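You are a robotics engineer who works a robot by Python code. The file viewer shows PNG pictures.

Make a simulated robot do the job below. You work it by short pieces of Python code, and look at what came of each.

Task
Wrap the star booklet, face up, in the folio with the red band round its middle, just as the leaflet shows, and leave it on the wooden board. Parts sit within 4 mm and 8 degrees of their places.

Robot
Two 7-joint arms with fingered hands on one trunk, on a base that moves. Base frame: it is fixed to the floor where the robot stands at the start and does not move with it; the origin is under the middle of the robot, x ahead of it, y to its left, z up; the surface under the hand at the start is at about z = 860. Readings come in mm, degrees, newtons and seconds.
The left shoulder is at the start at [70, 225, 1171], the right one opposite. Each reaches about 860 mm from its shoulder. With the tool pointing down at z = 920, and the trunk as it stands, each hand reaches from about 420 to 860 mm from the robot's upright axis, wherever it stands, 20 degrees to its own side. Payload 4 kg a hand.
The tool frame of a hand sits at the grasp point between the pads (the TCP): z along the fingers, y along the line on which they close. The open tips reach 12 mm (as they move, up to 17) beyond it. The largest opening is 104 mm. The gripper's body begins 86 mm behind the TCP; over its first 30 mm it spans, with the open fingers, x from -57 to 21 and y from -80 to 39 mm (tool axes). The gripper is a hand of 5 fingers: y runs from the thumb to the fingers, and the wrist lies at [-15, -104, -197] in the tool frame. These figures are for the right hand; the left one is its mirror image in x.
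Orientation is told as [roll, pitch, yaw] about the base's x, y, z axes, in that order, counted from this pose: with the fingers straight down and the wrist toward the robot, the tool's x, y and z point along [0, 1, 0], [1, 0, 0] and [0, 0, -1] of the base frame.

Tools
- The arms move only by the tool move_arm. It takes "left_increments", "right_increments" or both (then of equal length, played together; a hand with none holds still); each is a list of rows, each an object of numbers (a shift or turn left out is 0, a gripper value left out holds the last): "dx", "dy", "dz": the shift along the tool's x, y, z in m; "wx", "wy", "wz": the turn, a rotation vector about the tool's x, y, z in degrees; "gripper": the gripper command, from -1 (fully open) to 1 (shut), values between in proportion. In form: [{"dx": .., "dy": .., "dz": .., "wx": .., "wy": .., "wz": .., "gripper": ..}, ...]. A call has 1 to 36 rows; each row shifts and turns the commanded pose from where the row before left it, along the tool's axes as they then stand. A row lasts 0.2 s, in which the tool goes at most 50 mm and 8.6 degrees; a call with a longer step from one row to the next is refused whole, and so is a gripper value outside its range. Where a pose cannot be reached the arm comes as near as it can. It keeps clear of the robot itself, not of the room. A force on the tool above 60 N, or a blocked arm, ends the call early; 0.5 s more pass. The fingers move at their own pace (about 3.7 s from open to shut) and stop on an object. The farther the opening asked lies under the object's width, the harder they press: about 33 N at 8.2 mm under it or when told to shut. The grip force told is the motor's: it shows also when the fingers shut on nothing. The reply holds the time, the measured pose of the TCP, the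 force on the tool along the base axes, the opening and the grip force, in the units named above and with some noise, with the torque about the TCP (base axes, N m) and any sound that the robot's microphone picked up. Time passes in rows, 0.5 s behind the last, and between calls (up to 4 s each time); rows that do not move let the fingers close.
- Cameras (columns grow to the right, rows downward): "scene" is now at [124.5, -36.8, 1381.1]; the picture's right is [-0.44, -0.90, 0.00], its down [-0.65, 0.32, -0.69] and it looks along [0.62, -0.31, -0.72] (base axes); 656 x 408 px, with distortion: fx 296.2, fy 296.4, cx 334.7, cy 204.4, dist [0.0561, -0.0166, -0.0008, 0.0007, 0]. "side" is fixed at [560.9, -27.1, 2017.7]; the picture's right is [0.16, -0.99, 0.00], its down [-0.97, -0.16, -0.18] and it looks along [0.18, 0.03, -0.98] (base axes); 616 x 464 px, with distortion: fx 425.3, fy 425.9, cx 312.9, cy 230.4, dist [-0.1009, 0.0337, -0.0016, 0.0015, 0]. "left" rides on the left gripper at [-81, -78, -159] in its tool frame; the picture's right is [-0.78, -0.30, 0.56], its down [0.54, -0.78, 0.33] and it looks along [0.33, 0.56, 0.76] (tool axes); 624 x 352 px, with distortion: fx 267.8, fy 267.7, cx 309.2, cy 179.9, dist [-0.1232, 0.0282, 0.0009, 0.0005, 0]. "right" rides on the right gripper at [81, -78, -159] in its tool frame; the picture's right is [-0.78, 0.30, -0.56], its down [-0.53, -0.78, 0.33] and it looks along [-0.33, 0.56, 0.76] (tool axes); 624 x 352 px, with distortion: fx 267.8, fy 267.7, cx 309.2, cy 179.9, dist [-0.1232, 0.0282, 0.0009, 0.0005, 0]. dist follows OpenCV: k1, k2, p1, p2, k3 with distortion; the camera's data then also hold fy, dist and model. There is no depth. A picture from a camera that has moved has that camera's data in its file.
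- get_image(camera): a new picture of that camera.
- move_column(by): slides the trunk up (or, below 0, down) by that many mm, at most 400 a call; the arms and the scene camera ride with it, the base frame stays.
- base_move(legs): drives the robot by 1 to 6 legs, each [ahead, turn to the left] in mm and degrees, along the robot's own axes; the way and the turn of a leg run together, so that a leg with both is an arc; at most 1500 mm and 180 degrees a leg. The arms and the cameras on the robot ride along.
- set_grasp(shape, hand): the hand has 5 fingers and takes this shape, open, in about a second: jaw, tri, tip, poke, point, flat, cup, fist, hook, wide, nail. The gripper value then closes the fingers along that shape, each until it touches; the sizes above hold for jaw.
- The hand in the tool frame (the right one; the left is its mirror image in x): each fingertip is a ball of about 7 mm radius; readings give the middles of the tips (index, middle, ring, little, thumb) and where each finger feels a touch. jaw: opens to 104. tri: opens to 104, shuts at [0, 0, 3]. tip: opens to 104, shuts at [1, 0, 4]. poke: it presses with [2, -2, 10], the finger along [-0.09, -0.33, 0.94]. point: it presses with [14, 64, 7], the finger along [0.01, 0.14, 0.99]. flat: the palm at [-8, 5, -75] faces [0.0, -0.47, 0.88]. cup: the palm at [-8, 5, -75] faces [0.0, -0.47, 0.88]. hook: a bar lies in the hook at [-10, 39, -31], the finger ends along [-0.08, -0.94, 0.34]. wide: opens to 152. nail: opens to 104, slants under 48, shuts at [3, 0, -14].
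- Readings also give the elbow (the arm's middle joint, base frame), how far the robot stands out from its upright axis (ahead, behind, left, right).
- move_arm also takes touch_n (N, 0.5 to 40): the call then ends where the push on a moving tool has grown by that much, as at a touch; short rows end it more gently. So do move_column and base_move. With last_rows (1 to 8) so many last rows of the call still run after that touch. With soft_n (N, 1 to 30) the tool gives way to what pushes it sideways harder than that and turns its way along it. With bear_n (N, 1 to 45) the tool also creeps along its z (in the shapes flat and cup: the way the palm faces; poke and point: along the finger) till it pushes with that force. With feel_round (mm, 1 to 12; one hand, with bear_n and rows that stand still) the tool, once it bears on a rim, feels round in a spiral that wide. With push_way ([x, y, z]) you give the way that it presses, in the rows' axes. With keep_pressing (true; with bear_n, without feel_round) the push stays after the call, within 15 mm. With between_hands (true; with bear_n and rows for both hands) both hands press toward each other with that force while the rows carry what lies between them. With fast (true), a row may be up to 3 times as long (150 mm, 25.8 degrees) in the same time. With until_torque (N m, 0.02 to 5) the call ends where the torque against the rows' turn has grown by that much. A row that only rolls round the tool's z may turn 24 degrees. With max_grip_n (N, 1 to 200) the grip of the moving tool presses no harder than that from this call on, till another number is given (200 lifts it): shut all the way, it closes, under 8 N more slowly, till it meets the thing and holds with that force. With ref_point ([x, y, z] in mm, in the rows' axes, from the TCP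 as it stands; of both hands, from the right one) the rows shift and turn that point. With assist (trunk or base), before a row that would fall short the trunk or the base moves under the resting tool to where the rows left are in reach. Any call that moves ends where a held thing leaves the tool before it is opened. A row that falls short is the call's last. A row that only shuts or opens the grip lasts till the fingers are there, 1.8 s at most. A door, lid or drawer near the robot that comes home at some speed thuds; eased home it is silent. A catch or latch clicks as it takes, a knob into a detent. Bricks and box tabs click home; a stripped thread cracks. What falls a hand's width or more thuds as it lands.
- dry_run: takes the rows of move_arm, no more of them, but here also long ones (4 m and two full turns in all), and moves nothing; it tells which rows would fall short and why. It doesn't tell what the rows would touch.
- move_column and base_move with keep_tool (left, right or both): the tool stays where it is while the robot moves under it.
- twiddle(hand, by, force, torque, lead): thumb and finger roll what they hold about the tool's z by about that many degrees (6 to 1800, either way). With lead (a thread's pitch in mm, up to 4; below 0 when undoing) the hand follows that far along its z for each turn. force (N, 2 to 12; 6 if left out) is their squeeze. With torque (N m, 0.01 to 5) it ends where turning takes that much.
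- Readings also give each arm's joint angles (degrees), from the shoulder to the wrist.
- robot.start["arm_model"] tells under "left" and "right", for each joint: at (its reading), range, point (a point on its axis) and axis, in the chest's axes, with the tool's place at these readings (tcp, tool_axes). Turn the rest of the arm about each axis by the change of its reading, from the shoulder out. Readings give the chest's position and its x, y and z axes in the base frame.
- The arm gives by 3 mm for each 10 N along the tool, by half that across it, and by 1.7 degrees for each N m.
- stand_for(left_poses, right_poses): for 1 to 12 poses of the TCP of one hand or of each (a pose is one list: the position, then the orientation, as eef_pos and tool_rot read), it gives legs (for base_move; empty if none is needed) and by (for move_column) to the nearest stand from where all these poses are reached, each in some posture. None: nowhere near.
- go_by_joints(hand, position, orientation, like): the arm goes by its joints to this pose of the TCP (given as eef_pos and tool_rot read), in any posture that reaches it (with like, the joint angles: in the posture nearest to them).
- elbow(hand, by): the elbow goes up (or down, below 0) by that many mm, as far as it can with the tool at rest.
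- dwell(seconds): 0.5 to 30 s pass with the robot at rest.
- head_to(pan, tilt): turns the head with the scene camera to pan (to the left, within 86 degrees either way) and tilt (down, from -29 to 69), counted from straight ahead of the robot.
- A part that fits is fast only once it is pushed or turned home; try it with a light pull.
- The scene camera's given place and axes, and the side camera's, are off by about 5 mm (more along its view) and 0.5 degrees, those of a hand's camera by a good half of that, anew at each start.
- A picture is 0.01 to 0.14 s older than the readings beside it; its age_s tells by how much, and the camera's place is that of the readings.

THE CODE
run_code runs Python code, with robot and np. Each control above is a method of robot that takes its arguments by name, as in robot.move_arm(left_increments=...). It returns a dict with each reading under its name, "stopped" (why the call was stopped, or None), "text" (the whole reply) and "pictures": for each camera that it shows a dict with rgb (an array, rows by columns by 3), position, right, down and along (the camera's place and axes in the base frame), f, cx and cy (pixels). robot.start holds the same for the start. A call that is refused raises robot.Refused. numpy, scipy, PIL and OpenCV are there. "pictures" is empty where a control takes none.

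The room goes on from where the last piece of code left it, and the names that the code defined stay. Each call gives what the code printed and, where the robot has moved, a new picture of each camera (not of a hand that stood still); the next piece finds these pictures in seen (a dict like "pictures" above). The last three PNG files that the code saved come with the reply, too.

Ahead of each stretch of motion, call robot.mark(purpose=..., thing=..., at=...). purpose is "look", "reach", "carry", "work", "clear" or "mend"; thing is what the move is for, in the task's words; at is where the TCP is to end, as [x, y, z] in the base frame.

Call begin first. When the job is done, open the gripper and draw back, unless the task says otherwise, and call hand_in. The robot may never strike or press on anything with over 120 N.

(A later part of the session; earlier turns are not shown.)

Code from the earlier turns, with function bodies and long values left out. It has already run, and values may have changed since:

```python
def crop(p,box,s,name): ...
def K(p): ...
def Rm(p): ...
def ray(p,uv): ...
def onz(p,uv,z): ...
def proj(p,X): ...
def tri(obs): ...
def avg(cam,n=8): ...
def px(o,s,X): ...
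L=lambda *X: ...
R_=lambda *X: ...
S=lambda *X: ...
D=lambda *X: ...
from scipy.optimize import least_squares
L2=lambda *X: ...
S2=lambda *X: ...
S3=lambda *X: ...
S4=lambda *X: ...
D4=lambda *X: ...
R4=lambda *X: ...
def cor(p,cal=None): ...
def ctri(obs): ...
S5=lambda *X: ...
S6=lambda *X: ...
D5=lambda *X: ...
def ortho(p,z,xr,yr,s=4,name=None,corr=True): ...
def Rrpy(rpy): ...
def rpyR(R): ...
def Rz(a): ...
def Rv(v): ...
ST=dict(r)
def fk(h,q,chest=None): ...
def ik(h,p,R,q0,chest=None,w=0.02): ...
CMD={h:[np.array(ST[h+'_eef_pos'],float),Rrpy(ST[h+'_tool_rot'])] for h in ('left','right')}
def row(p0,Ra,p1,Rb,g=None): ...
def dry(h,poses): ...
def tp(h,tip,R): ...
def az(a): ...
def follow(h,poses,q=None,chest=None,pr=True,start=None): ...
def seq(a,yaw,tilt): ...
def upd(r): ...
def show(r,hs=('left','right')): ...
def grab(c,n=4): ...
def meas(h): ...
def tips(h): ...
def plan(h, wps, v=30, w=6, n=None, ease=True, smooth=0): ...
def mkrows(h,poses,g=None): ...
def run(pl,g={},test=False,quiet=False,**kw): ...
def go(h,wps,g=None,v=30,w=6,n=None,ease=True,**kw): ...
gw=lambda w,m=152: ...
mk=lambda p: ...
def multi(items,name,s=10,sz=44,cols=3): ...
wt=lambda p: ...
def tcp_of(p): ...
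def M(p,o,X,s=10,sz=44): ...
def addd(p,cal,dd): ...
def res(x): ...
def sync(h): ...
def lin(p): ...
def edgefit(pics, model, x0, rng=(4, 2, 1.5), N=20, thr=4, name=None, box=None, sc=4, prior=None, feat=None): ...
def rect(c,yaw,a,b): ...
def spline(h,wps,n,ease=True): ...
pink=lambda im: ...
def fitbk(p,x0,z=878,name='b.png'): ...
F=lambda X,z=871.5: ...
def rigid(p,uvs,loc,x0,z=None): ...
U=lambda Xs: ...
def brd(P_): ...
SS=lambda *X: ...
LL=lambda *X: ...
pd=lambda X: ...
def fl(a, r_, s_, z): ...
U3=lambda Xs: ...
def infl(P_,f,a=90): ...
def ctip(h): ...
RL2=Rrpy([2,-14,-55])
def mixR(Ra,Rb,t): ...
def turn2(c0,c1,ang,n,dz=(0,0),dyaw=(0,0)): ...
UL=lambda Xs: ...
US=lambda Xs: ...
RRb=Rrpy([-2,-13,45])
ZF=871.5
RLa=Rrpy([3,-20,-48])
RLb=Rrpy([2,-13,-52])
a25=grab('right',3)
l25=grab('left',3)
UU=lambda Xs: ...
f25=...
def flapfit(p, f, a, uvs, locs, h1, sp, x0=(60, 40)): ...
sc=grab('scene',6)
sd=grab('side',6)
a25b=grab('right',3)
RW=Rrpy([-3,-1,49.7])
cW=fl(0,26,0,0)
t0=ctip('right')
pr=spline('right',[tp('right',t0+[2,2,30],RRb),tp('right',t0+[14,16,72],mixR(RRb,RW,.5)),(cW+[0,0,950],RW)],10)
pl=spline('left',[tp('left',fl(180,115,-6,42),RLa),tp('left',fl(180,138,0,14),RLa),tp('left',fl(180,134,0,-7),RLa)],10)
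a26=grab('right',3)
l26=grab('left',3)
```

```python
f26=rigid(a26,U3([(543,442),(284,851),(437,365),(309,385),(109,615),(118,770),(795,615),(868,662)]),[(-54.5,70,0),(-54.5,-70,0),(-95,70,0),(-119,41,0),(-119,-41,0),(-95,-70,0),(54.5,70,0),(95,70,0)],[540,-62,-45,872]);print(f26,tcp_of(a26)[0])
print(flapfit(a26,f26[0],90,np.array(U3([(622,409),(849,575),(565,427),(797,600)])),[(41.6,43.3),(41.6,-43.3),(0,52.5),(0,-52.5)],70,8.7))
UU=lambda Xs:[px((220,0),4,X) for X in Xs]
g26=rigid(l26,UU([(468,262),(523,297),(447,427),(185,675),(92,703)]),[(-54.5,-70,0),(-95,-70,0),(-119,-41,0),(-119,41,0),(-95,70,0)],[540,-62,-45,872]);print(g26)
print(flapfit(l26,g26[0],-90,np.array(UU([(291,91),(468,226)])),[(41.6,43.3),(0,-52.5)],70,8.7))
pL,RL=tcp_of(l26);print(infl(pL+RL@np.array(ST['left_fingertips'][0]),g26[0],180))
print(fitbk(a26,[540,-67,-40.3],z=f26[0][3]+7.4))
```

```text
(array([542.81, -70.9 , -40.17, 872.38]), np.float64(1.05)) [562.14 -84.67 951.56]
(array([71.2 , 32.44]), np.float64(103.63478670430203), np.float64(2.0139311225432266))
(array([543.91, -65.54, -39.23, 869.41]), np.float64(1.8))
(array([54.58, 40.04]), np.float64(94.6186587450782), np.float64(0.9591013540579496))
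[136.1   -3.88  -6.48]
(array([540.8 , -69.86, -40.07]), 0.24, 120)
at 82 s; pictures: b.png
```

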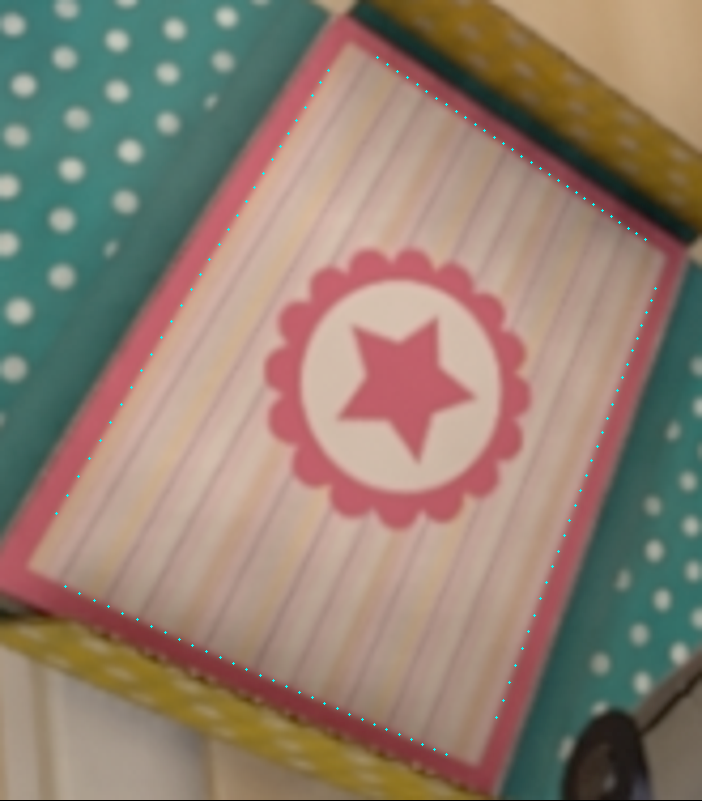

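```python
FO=np.array([541.2,-69,-40.2])
cW=fl(0,26,0,0);cW[2]=0;e50=az(49.8)
robot.mark(purpose="work",thing="folio's two small flaps",at=[float(cW[0]),float(cW[1]),888])
ps=[(cW-e50*d+[0,0,z],RW) for d,z in((2,943),(4.5,928),(4.5,912),(4.5,900),(4.5,896))]
ps2=[(cW-e50*d+[0,0,z],RW) for d,z in((4,896),(3,897),(2,898),(1,899),(0,899.5),(0,899.5),(0,899),(0,898),(0,897))]
r=run({'right':ps+ps2},{'right':[-1]*5+[gw(88)]*9})
print(tips('right'))
r=run({'right':[(cW+[0,0,z],RW) for z in (894,892,890,888.5,887,885.5,884)]},touch_n=6)
print(tips('right'))
a27=grab('right',3);l27=grab('left',3)
crop(a27,(40,0,420,352),3,'c.png');crop(l27,(220,0,480,220),4,'a.png')
```

```text
stopped: None t 86.0
right_eef_pos: [560.8, -85.6, 898.4]
right_tool_rot: [-3.0, -0.9, 49.6]
right_ft_force: [0.2, 0.9, 1.4]
right_ft_torque: [0.02, -0.03, 0.01]
right_grip_width: 119.2
right_grip_force: 5.5
right_fingertips: [[6.1, 50.1, 5.3], [-10.6, 56.5, 5.0], [-26.6, 51.5, 0.2], [-42.9, 51.4, -15.7], [0.1, -67.2, -2.9]]
right_touch: [[6.4, 47.4, 10.3], -, -, -, [1.6, -61.6, 2.3]]
right_joint angles: [65.2, 39.7, -70.6, 101.5, 63.6, -59.2, 8.8]
right joints allow a turn about the tool's z of: [160.0, -170.0]
chest position: [0.6, -0.6, 1171.4]
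right cmd [561.06 -85.78 897.  ] [-3.  -1.  49.7]
[[ 588.9   -43.62  893.58]
 [ 605.72  -49.56  894.85]
 [ 614.4   -63.62  900.4 ]
 [ 625.93  -73.91  917.13]
 [ 517.03 -136.64  900.23]]
stopped: stopped in row 7 (right hand): the force on the tool changed by as much as was asked; the commanded pose now lies on the row's line, as far along as the tool got t 88.2
right_eef_pos: [561.3, -86.0, 889.6]
right_tool_rot: [-3.0, -1.3, 49.5]
right_ft_force: [0.1, -0.6, 2.1]
right_ft_torque: [0.03, 0.0, -0.02]
right_grip_width: 119.2
right_grip_force: 5.1
right_fingertips: [[6.2, 49.8, 5.1], [-10.6, 56.5, 5.0], [-26.6, 51.5, 0.2], [-42.7, 51.9, -16.1], [-0.2, -66.7, -3.1]]
right_touch: [[6.2, 48.7, 10.4], -, -, -, [0.7, -64.8, 3.3]]
right_joint angles: [64.0, 39.8, -70.8, 101.3, 62.6, -58.0, 8.6]
right joints allow a turn about the tool's z of: [160.0, -170.0]
chest position: [0.2, -0.7, 1171.3]
stopped in row 7 (right hand): the force on the tool changed by as much as was asked; the commanded pose now lies on the row's line, as far along as the tool got
right cmd [561.3 -86.  889.6] [-3.  -1.3 49.5]
[[ 589.21  -44.2   885.31]
 [ 606.3   -50.02  886.44]
 [ 614.93  -64.13  891.96]
 [ 626.51  -74.01  909.09]
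 [ 517.98 -136.78  891.19]]
at 88 s; pictures: scene, right, side, c.png, a.png
```

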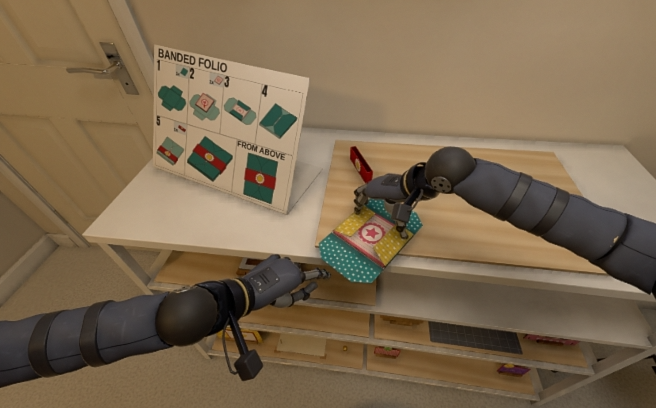

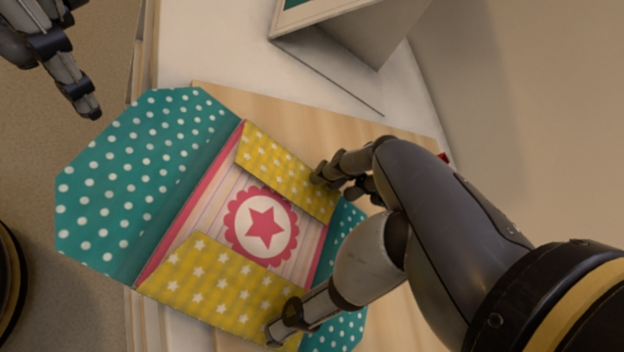

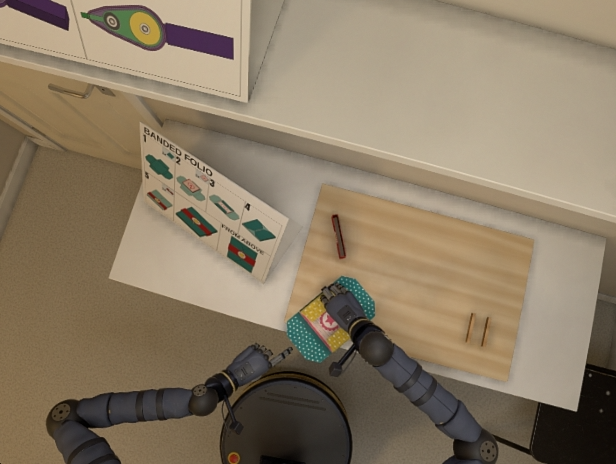

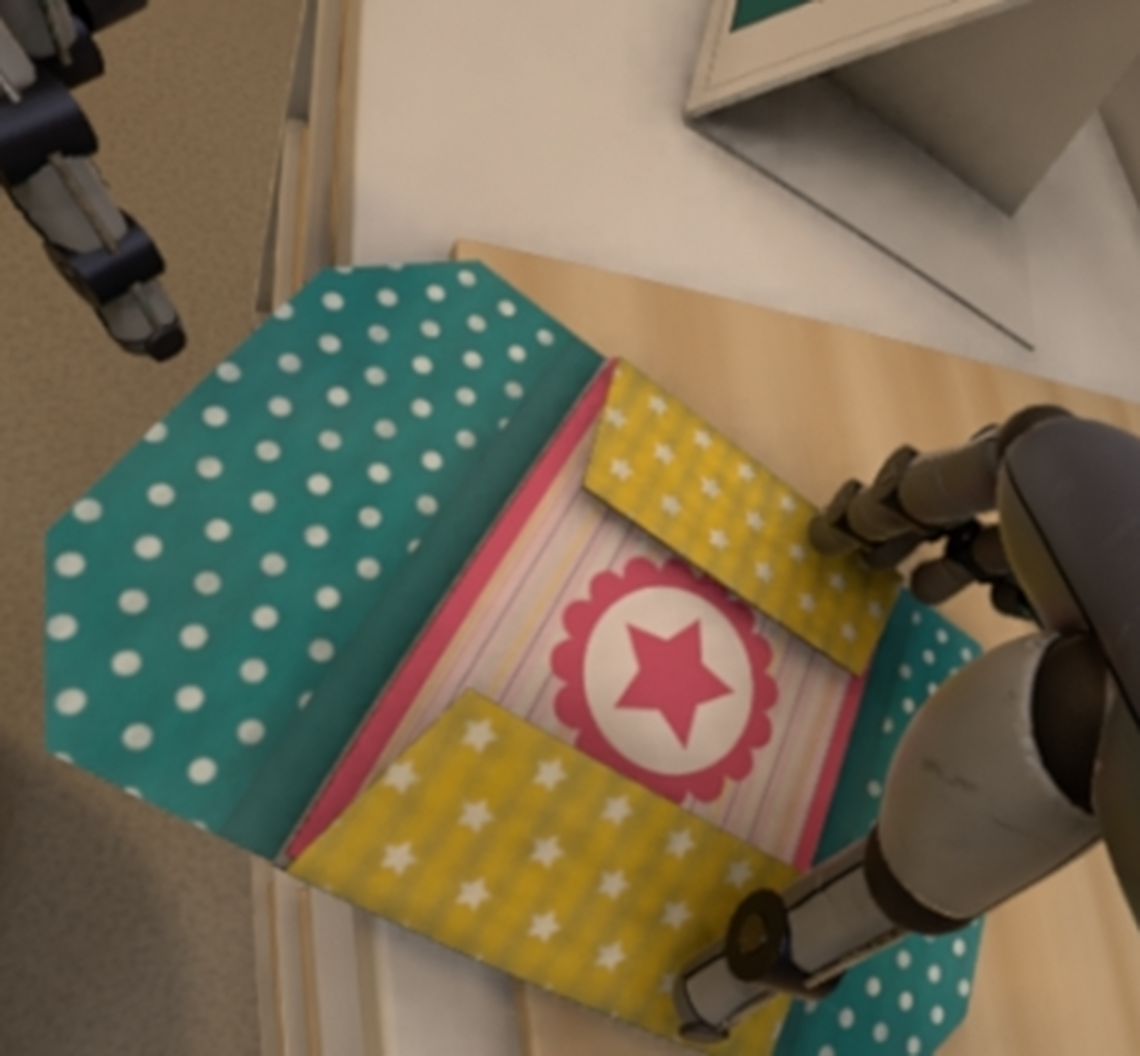

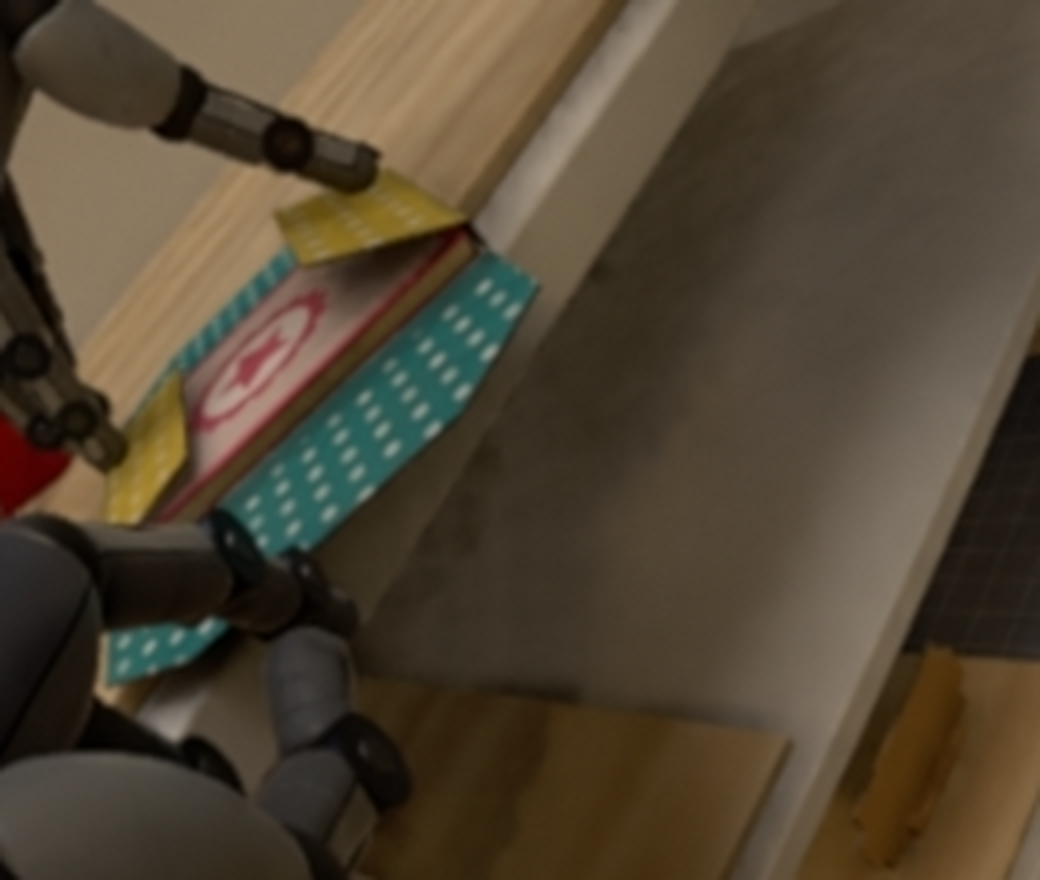

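```python
f27=rigid(a27,U3([(606,357),(280,866),(481,259),(322,268),(46,535),(46,750)]),[(-54.5,70,0),(-54.5,-70,0),(-95,70,0),(-119,41,0),(-119,-41,0),(-95,-70,0)],[540,-62,-45,872]);print(f27,tcp_of(a27)[0])
print([infl(t,f27[0],90) for t in tips('right')])
p0=np.array([561.1,-85.9,889.6]);CMD['right']=[p0,RW]
r=run({'right':[(p0+[0,0,1]-e50*d,RW) for d in (0.5,1.5,2.5,3)]},{'right':gw(90)},max_grip_n=25)
print([infl(t,f27[0],90) for t in tips('right')])
a28=grab('right',3);l28=grab('left',3)
crop(a28,(40,0,420,352),3,'c.png');crop(l28,(220,0,480,220),4,'a.png')
```

```text
(array([538.41, -74.8 , -40.86, 871.78]), np.float64(1.53)) [563.17 -86.47 890.38]
[array([ 56.37, -18.4 ,  13.54]), array([ 63.15, -35.13,  14.67]), array([ 58.12, -50.89,  20.18]), array([ 58.23, -66.12,  37.31]), array([-60.25, -25.09,  19.42])]
stopped: None t 89.5
right_eef_pos: [560.1, -86.2, 892.5]
right_tool_rot: [-3.0, -0.8, 50.0]
right_ft_force: [1.1, 0.5, 5.5]
right_ft_torque: [-0.16, 0.13, -0.02]
right_grip_width: 90.8
right_grip_force: 4.2
right_fingertips: [[5.8, 42.5, 6.1], [-10.9, 46.7, 4.1], [-27.3, 52.8, -0.2], [-43.1, 50.9, -16.3], [0.3, -41.6, 5.5]]
right_touch: [[8.7, 46.1, 11.8], -, -, -, [3.8, -46.0, 13.1]]
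right_joint angles: [64.4, 39.9, -70.7, 101.5, 63.4, -58.7, 8.2]
right joints allow a turn about the tool's z of: [160.0, -170.0]
chest position: [0.3, -0.3, 1171.4]
right cmd [559.16 -88.19 890.6 ] [-3.  -1.  49.7]
[array([ 48.06, -17.75,  14.92]), array([ 52.47, -34.26,  17.85]), array([ 58.74, -50.32,  23.09]), array([ 56.82, -65.29,  39.97]), array([-35.95, -24.47,  14.64])]
at 90 s; pictures: scene, right, side, c.png, a.png
```

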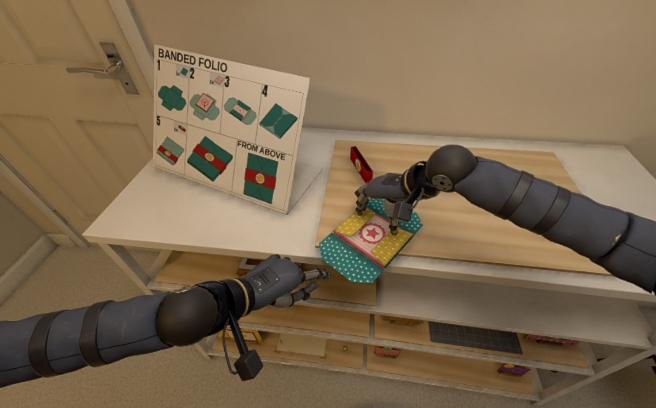

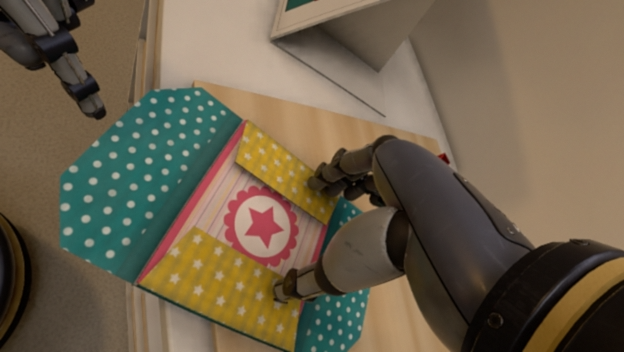

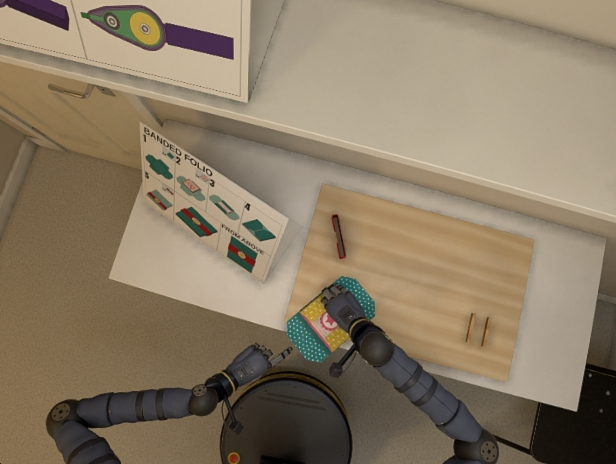

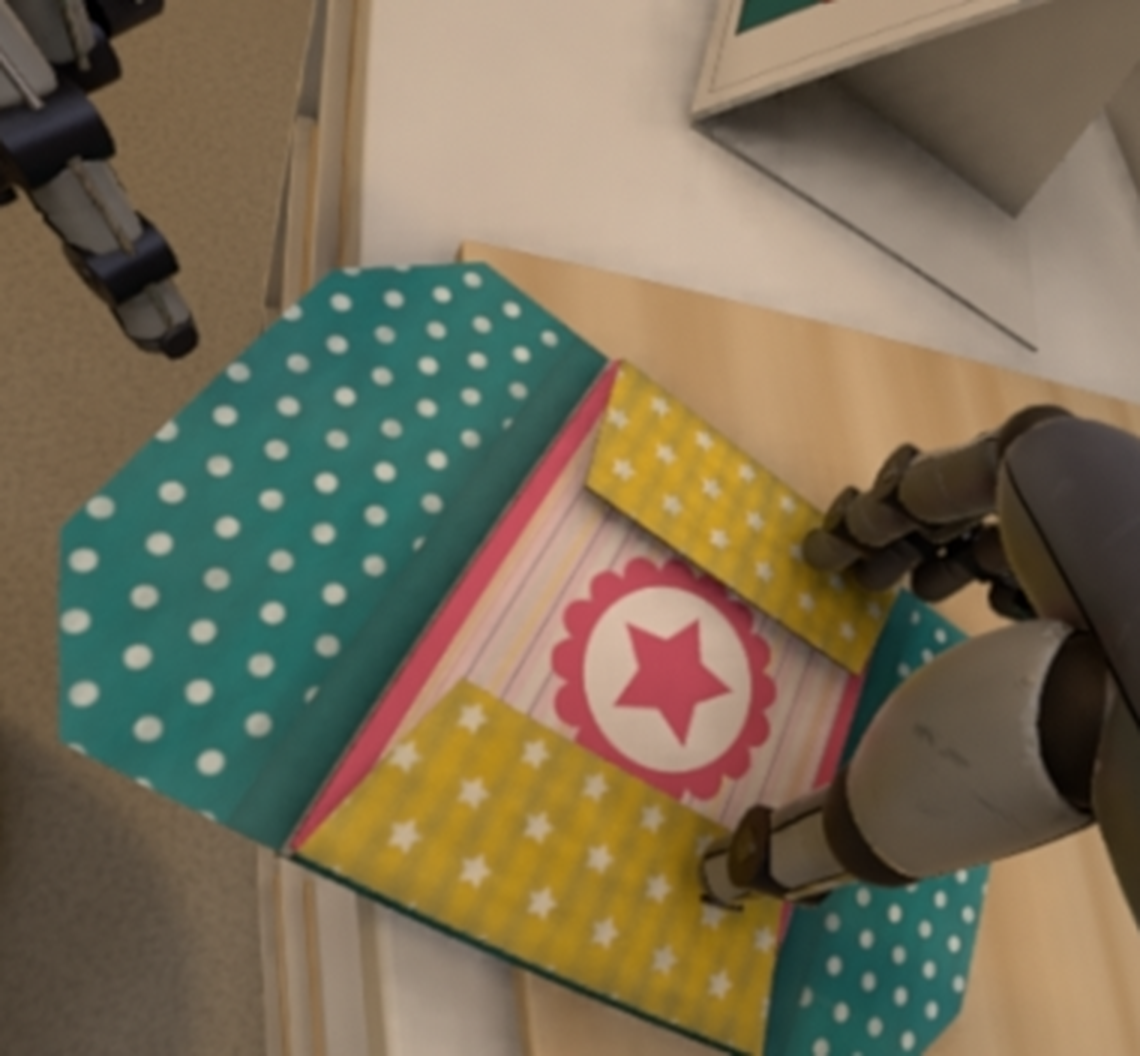

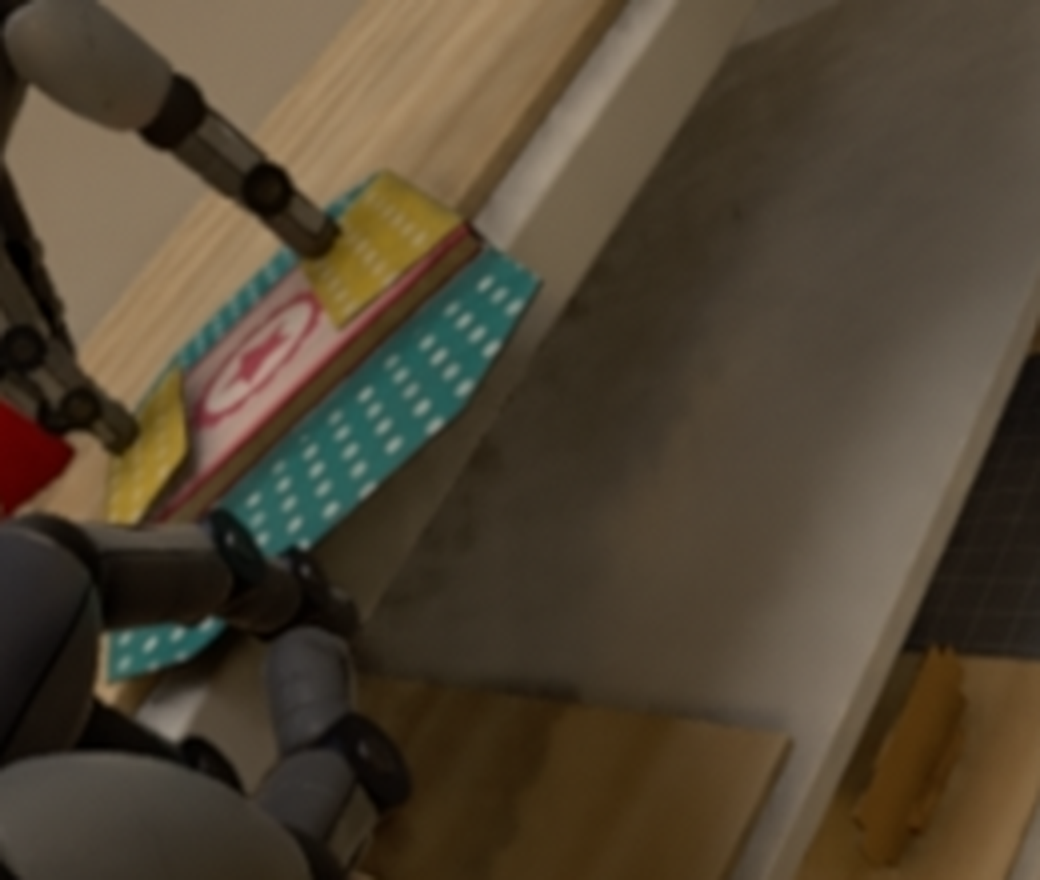

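```python
g28=rigid(l28,UU([(487,245),(543,282),(471,404),(191,657),(106,683)]),[(-54.5,-70,0),(-95,-70,0),(-119,-41,0),(-119,41,0),(-95,70,0)],[540,-62,-45,872]);print(g28)
pL,RL=tcp_of(l28);rel=infl(pL+RL@np.array(ST['left_fingertips'][0]),g28[0],180);print(rel)
f28=rigid(a28,U3([(608,359),(286,855),(486,261),(330,270),(60,530),(58,740)]),[(-54.5,70,0),(-54.5,-70,0),(-95,70,0),(-119,41,0),(-119,-41,0),(-95,-70,0)],[540,-62,-45,872]);print(f28)
rel2=infl(onz(cor(a28),px((40,0),3,(152,315)),f28[0][3]-6.5),f28[0],180);print(rel2)
rl=(rel+rel2)/2
o=ctip('left')-(rl[0]*az(139.5)+rl[1]*az(229.5));FO=np.array([o[0],o[1],-40.5]);print(FO)
assert abs(rel[0]-rel2[0])<4
robot.mark(purpose="work",thing="folio's first big flap",at=[float(a) for a in tp('left',fl(180,22,-24,13),RLb)[0]])
path=[(134,-2,-11),(126,0,-16),(119.7,0,-17.5),(119.7,0,-12),(119.3,0,-6),(118.5,0,1),(116.5,0,8),(113.5,-1,15),(109,-2,22),(103,-4,28),(95,-6,34),(86,-8,38),(76,-10,41),(66,-12,42)]
pl=[tp('left',fl(180,*a),RLa) for a in path]
path=[(56,-15,43),(45,-18,41.5),(34.5,-21,36),(26.5,-23,27.5),(23,-24,20),(22,-24,15.5),(22,-24,13),(22,-24,11)]
pl+=[tp('left',fl(180,*a),mixR(RLa,RLb,min(1,(i+1)/4))) for i,a in enumerate(path)]
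if run({'left':pl},test=True): r=run({'left':pl},touch_n=7)
print(infl(tips('left')[0],[*FO,ZF],180))
a29=grab('right',3);l29=grab('left',3)
crop(a29,(40,0,420,352),3,'c.png');crop(l29,(220,30,480,270),4,'a.png')
```

```text
(array([538.48, -70.49, -40.33, 870.21]), np.float64(0.83))
[135.58  -8.84  -7.44]
(array([537.92, -75.01, -41.01, 872.5 ]), np.float64(1.82))
[138.91  -7.95  -6.5 ]
[537.21 -75.85 -40.5 ]
every row is in reach
stopped: stopped in row 22 (right hand): the held thing left the tool; the commanded pose is now the measured one t 98.1
left_eef_pos: [509.3, 15.9, 871.1]
left_tool_rot: [1.6, -13.6, -51.4]
left_ft_force: [1.2, -0.6, 0.9]
left_ft_torque: [-0.09, -0.03, 0.0]
left_grip_width: 96.0
left_grip_force: 0.1
left_fingertips: [[-13.6, 63.3, -0.2], [9.3, -6.9, -57.4], [24.7, -10.6, -63.0], [37.0, -9.0, -66.8], [-17.7, 30.5, -27.5]]
left_touch: [[-13.8, 61.9, 5.1], -, -, -, -]
left_joint angles: [62.9, 40.5, -82.3, 112.5, 42.7, -42.4, 30.4]
left joints allow a turn about the tool's z of: [190.0, -90.0]
chest position: [-0.4, 0.2, 1173.0]
stopped in row 22 (right hand): the held thing left the tool; the commanded pose is now the measured one
left cmd [509.3  15.9 871.1] [  1.6 -13.6 -51.4]
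[ 22.92 -26.64  14.31]
at 98 s; pictures: scene, right, left, side, c.png, a.png
```

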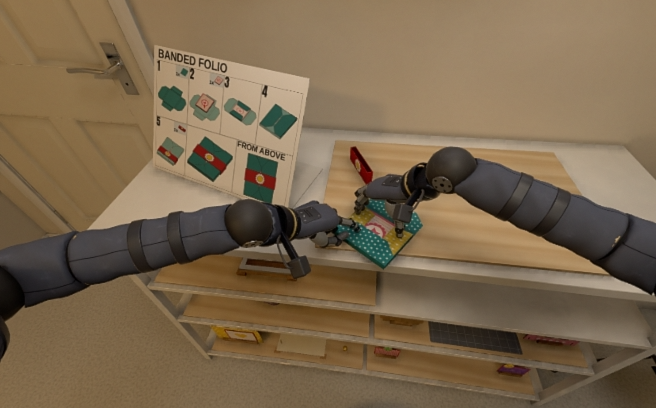

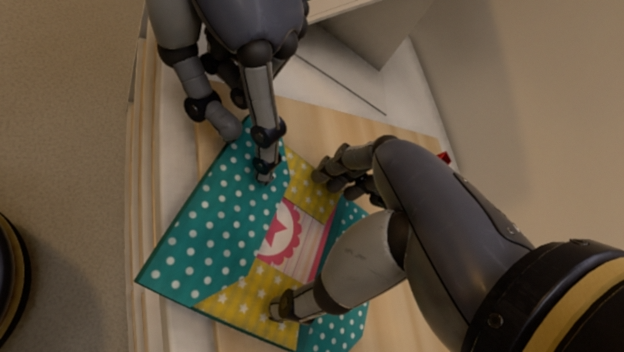

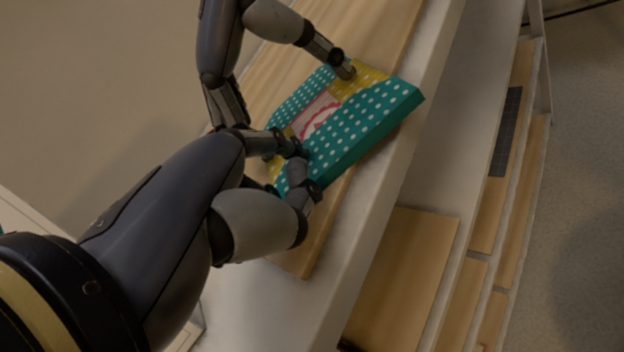

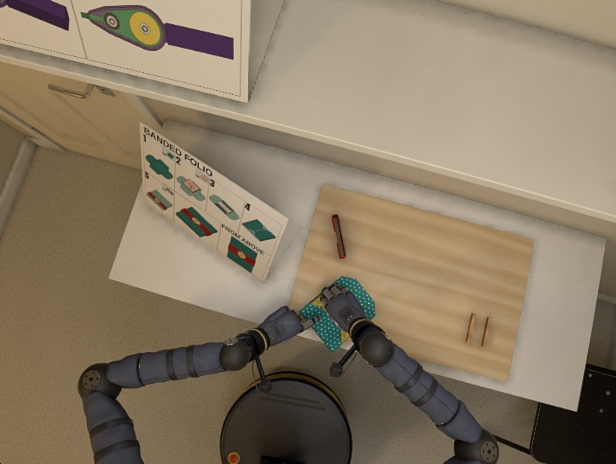

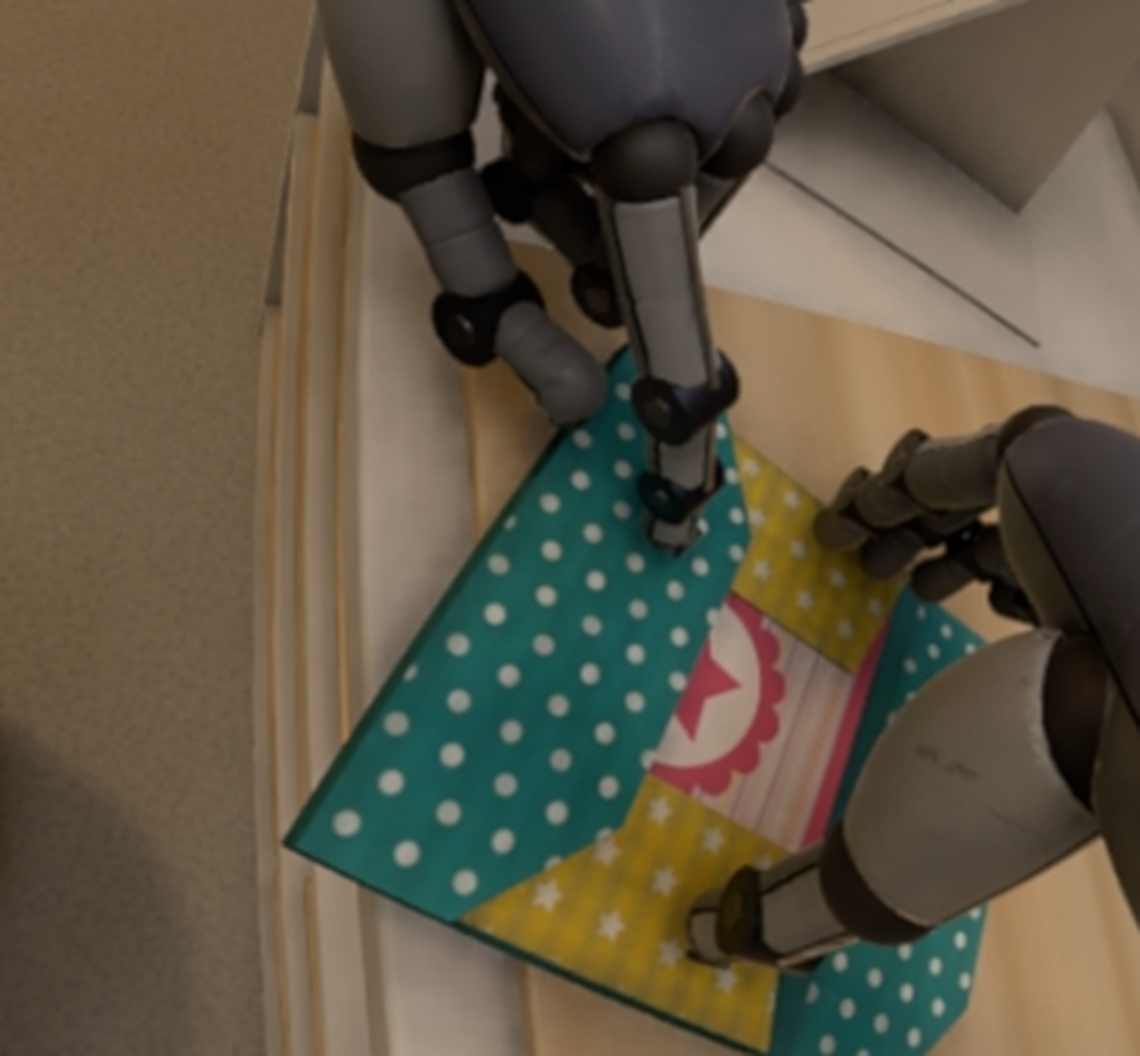

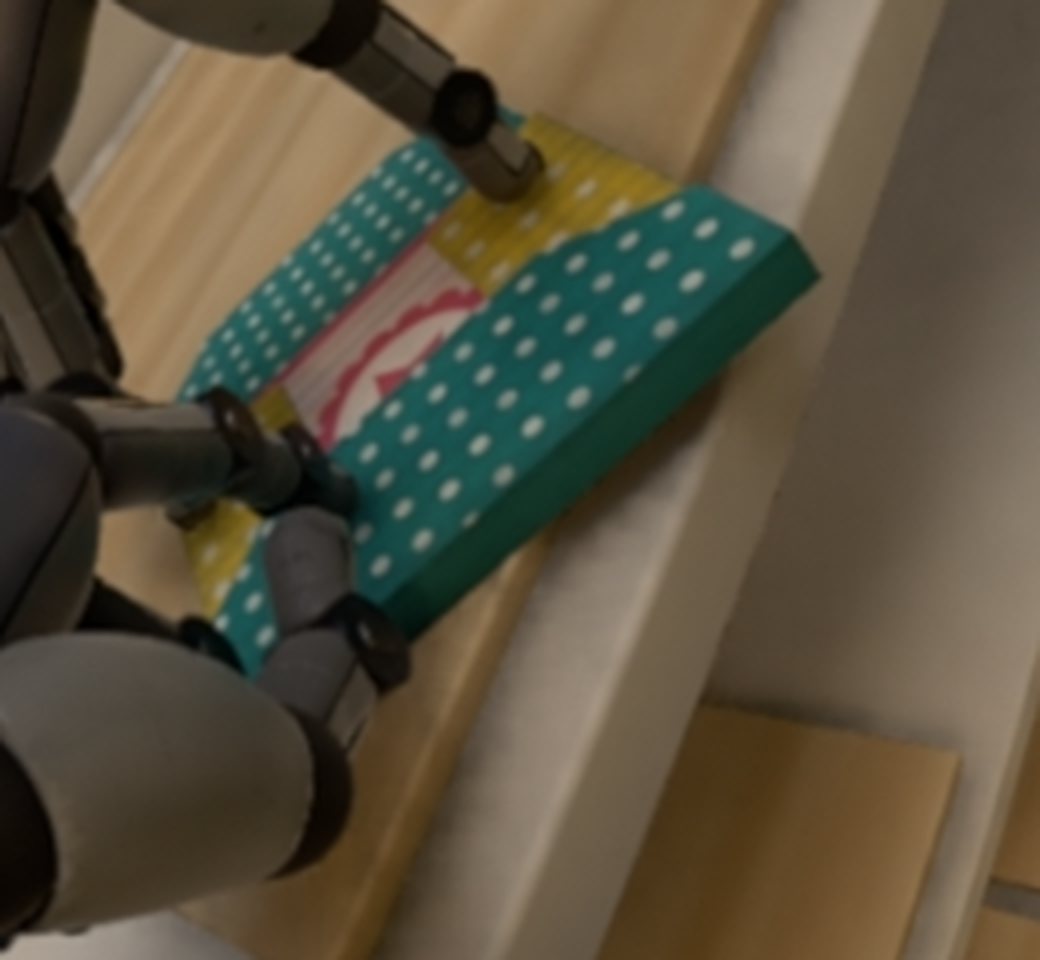

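```python
r=run({'left':[(CMD['left'][0]+[0,0,z],CMD['left'][1]) for z in (-1.7,-3.2)]})
RR2=Rrpy([0,-11,55])
FOr=np.array([537.2,-74.5,-41])
tR=np.array([*FOr[:2],877.])+71*az(FOr[2])+54*az(FOr[2]+90)
robot.mark(purpose="reach",thing="folio",at=[float(a) for a in tp('right',tR,RR2)[0]])
CMD['right'][0]=np.array([560.1,-86.5,892.])
p0,Rr=CMD['right']
ps=spline('right',[(p0+[3,-3,20],Rr),tp('right',tR+[0,0,52],RR2)],8)
if run({'right':ps},test=True):
    r=run({'right':ps},{'right':gw(104)},quiet=True);print(r['stopped'])
    r=upd(robot.set_grasp(shape='point',hand='right'));show(r)
a30=grab('right',3);l30=grab('left',3)
crop(a30,(40,0,420,352),3,'c.png');crop(l30,(220,30,480,270),4,'a.png')
```

```text
stopped: None t 98.9
left_eef_pos: [509.4, 15.7, 870.2]
left_tool_rot: [1.7, -13.9, -51.5]
left_ft_force: [-0.6, 0.6, 4.9]
left_ft_torque: [-0.31, -0.15, 0.02]
left_grip_width: 96.0
left_grip_force: 0.1
left_fingertips: [[-13.6, 63.3, -0.2], [9.3, -6.9, -57.4], [24.7, -10.6, -63.0], [37.0, -9.0, -66.8], [-17.7, 30.5, -27.5]]
left_touch: [[-14.1, 62.1, 4.6], -, -, -, -]
left_joint angles: [62.6, 40.4, -82.3, 112.3, 42.3, -42.0, 30.4]
left joints allow a turn about the tool's z of: [190.0, -90.0]
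chest position: [-0.8, 0.3, 1173.1]
left cmd [509.3  15.9 867.9] [  1.6 -13.6 -51.4]
every row is in reach
right cmd [ 601.46 -140.25  914.97] [  0. -11.  55.]
None
stopped: None t 102.6
left_eef_pos: [509.7, 15.4, 870.5]
left_tool_rot: [1.6, -14.0, -51.5]
left_ft_force: [0.9, -0.4, 5.7]
left_ft_torque: [-0.28, -0.17, 0.02]
left_grip_width: 96.0
left_grip_force: 0.0
left_fingertips: [[-13.8, 61.9, 0.3], [9.3, -6.9, -57.4], [24.7, -10.6, -63.0], [37.0, -9.0, -66.8], [-17.7, 30.5, -27.5]]
left_touch: [[-13.8, 61.2, 4.0], -, -, -, -]
left_joint angles: [62.6, 40.4, -82.2, 112.3, 42.2, -41.9, 30.5]
right_eef_pos: [602.4, -141.5, 913.8]
right_tool_rot: [-0.3, -10.9, 55.1]
right_ft_force: [0.8, 0.2, -1.0]
right_ft_torque: [-0.02, 0.0, 0.0]
right_grip_width: 0.1
right_grip_force: 0.0
right_fingertips: [[13.6, 65.1, -0.1], [-10.0, -7.7, -52.4], [-24.5, -10.2, -59.9], [-36.5, -9.7, -62.3], [17.8, 32.3, -26.5]]
right_joint angles: [60.9, 46.0, -63.0, 92.0, 84.7, -49.5, -19.5]
chest position: [-0.8, 0.1, 1173.1]
at 103 s; pictures: scene, right, side, c.png, a.png
```

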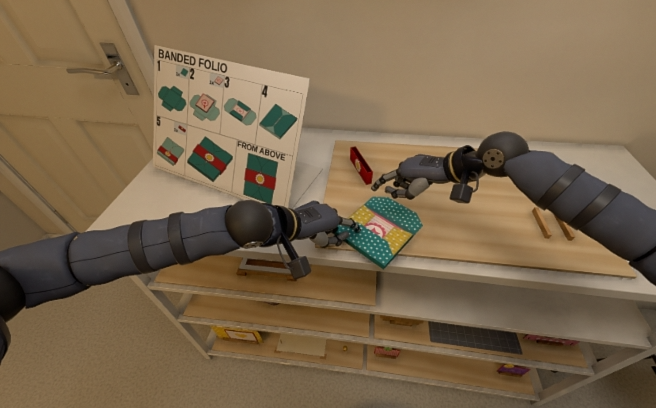

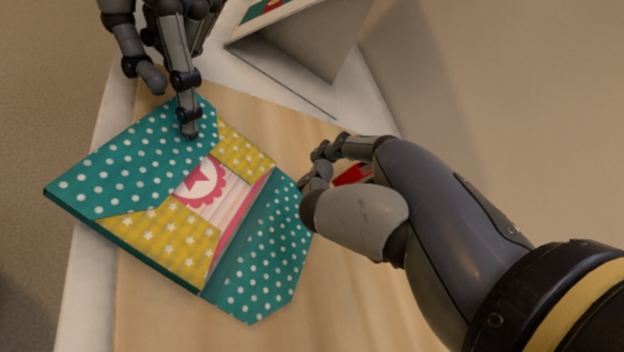

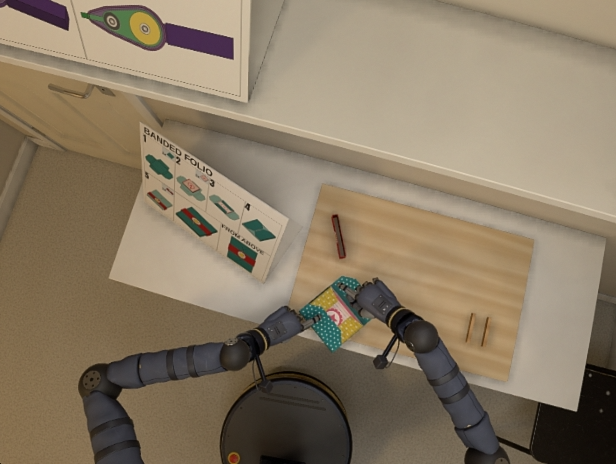

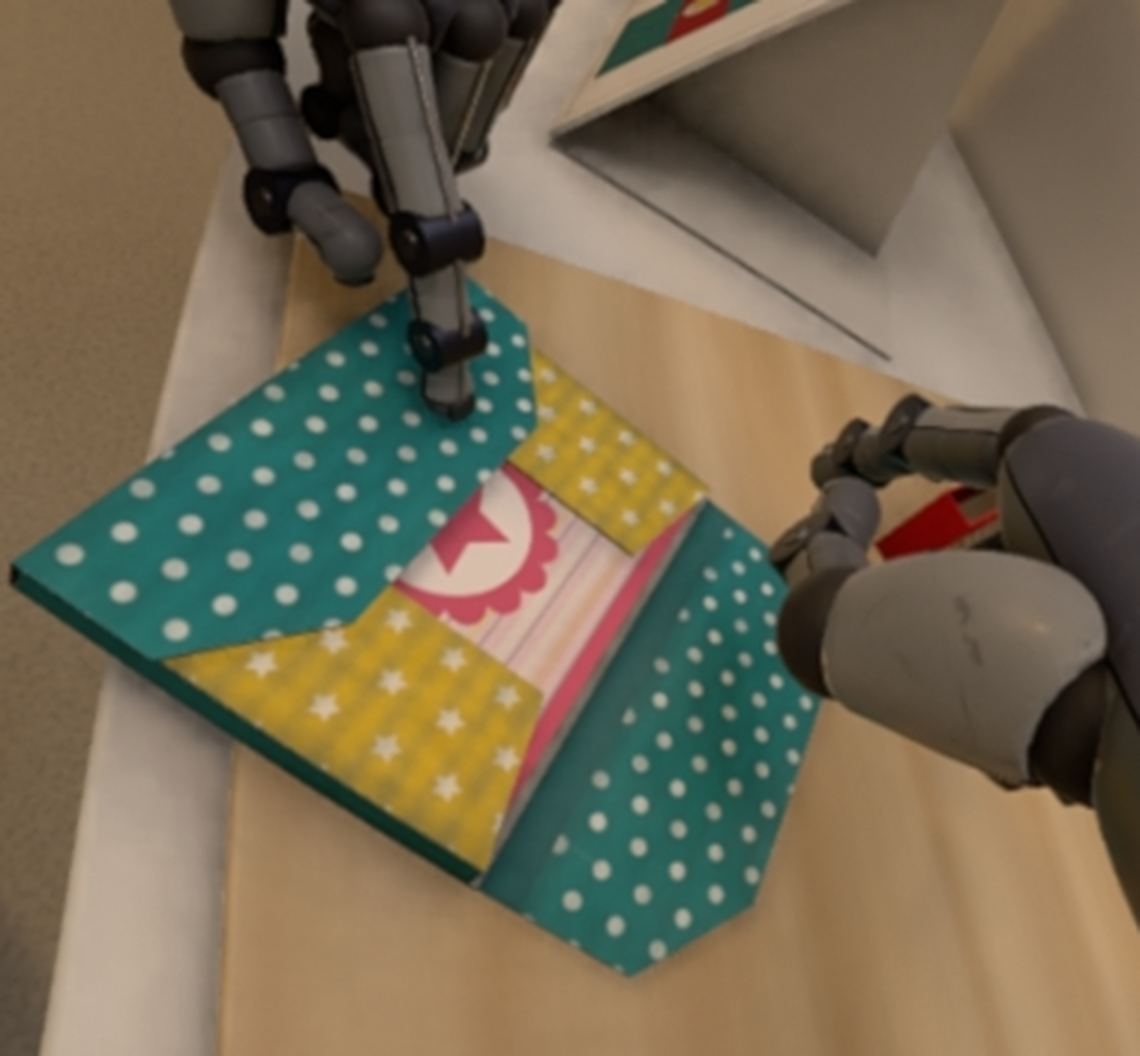

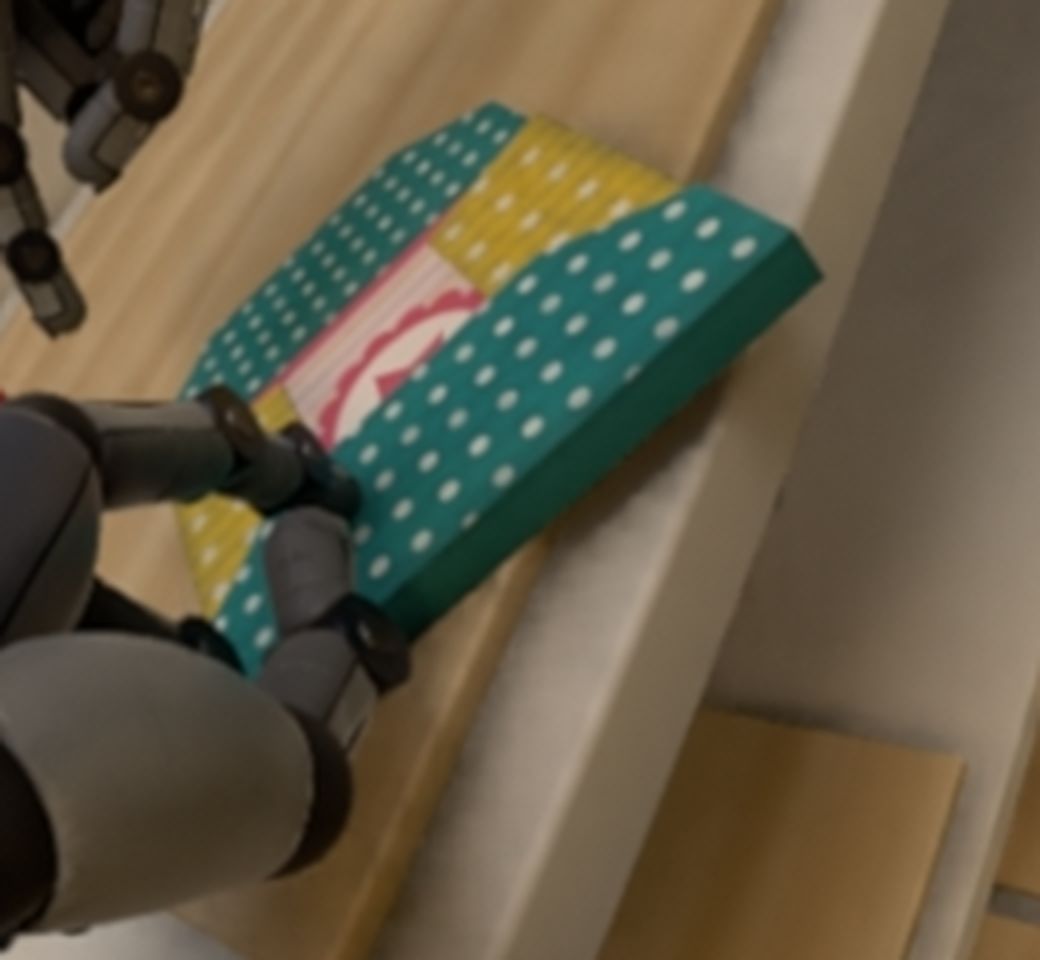

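```python
f30=rigid(a30,U3([(482,888),(708,500),(632,978),(754,907),(10,583)]),[(54.5,-70,0),(54.5,70,0),(95,-70,0),(119,-41,0),(-55,-70,-1)],[540,-62,-45,872]);print(f30,tcp_of(a30)[0])
for X in [(536,428),(355,622),(160,660),(527,325),(13,565)]: print([infl(onz(cor(a30),px((40,0),3,X),f30[0][3]+z),f30[0],180) for z in (9.5,11)])
pr=[tp('right',tR+[0,0,z],RR2) for z in (40,22,9)]
r=run({'right':pr},quiet=True)
pr=[tp('right',tR+[0,0,z],RR2) for z in (4,1,-1.5,-3.5,-5)]
r=run({'right':pr},touch_n=9)
print(tips('right')[0],tips('left')[0],ctip('left'),ctip('right'))
```

```text
(array([538.77, -75.76, -41.22, 873.42]), np.float64(1.05)) [ 602.96 -141.22  914.22]
[array([  0.1 , -37.69,   9.5 ]), array([ -0.07, -36.3 ,  11.  ])]
[array([ 0.33, 40.09,  9.5 ]), array([ 0.15, 40.8 , 11.  ])]
[array([22.67, 69.24,  9.5 ]), array([22.3, 69.7, 11. ])]
[array([ 23.47, -69.  ,   9.5 ]), array([ 23.09, -67.34,  11.  ])]
[array([53.33, 70.11,  9.5 ]), array([52.7 , 70.57, 11.  ])]
right cmd [ 601.46 -140.25  871.97] [  0. -11.  55.]
stopped: None t 105.1
right_eef_pos: [601.5, -141.2, 860.3]
right_tool_rot: [-0.2, -12.0, 55.0]
right_ft_force: [-1.2, -2.4, 7.5]
right_ft_torque: [0.46, -0.22, 0.05]
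right_grip_width: 0.1
right_grip_force: 0.1
right_fingertips: [[13.4, 65.3, -0.5], [-10.3, -6.9, -56.2], [-22.8, -9.8, -63.4], [-37.4, -10.3, -66.8], [18.3, 30.1, -27.6]]
right_touch: [[14.4, 64.9, 3.3], -, -, -, -]
right_joint angles: [55.1, 44.8, -63.2, 88.7, 84.4, -43.8, -24.8]
right joints allow a turn about the tool's z of: [190.0, -140.0]
chest position: [-0.7, 0.4, 1171.7]
right cmd [ 601.46 -140.25  857.97] [  0. -11.  55.]
[627.1  -81.27 874.32] [536.81 -41.19 884.82] [537.35 -41.91 884.41] [626.21 -80.33 872.  ]
at 105 s; pictures: scene, right, side
```

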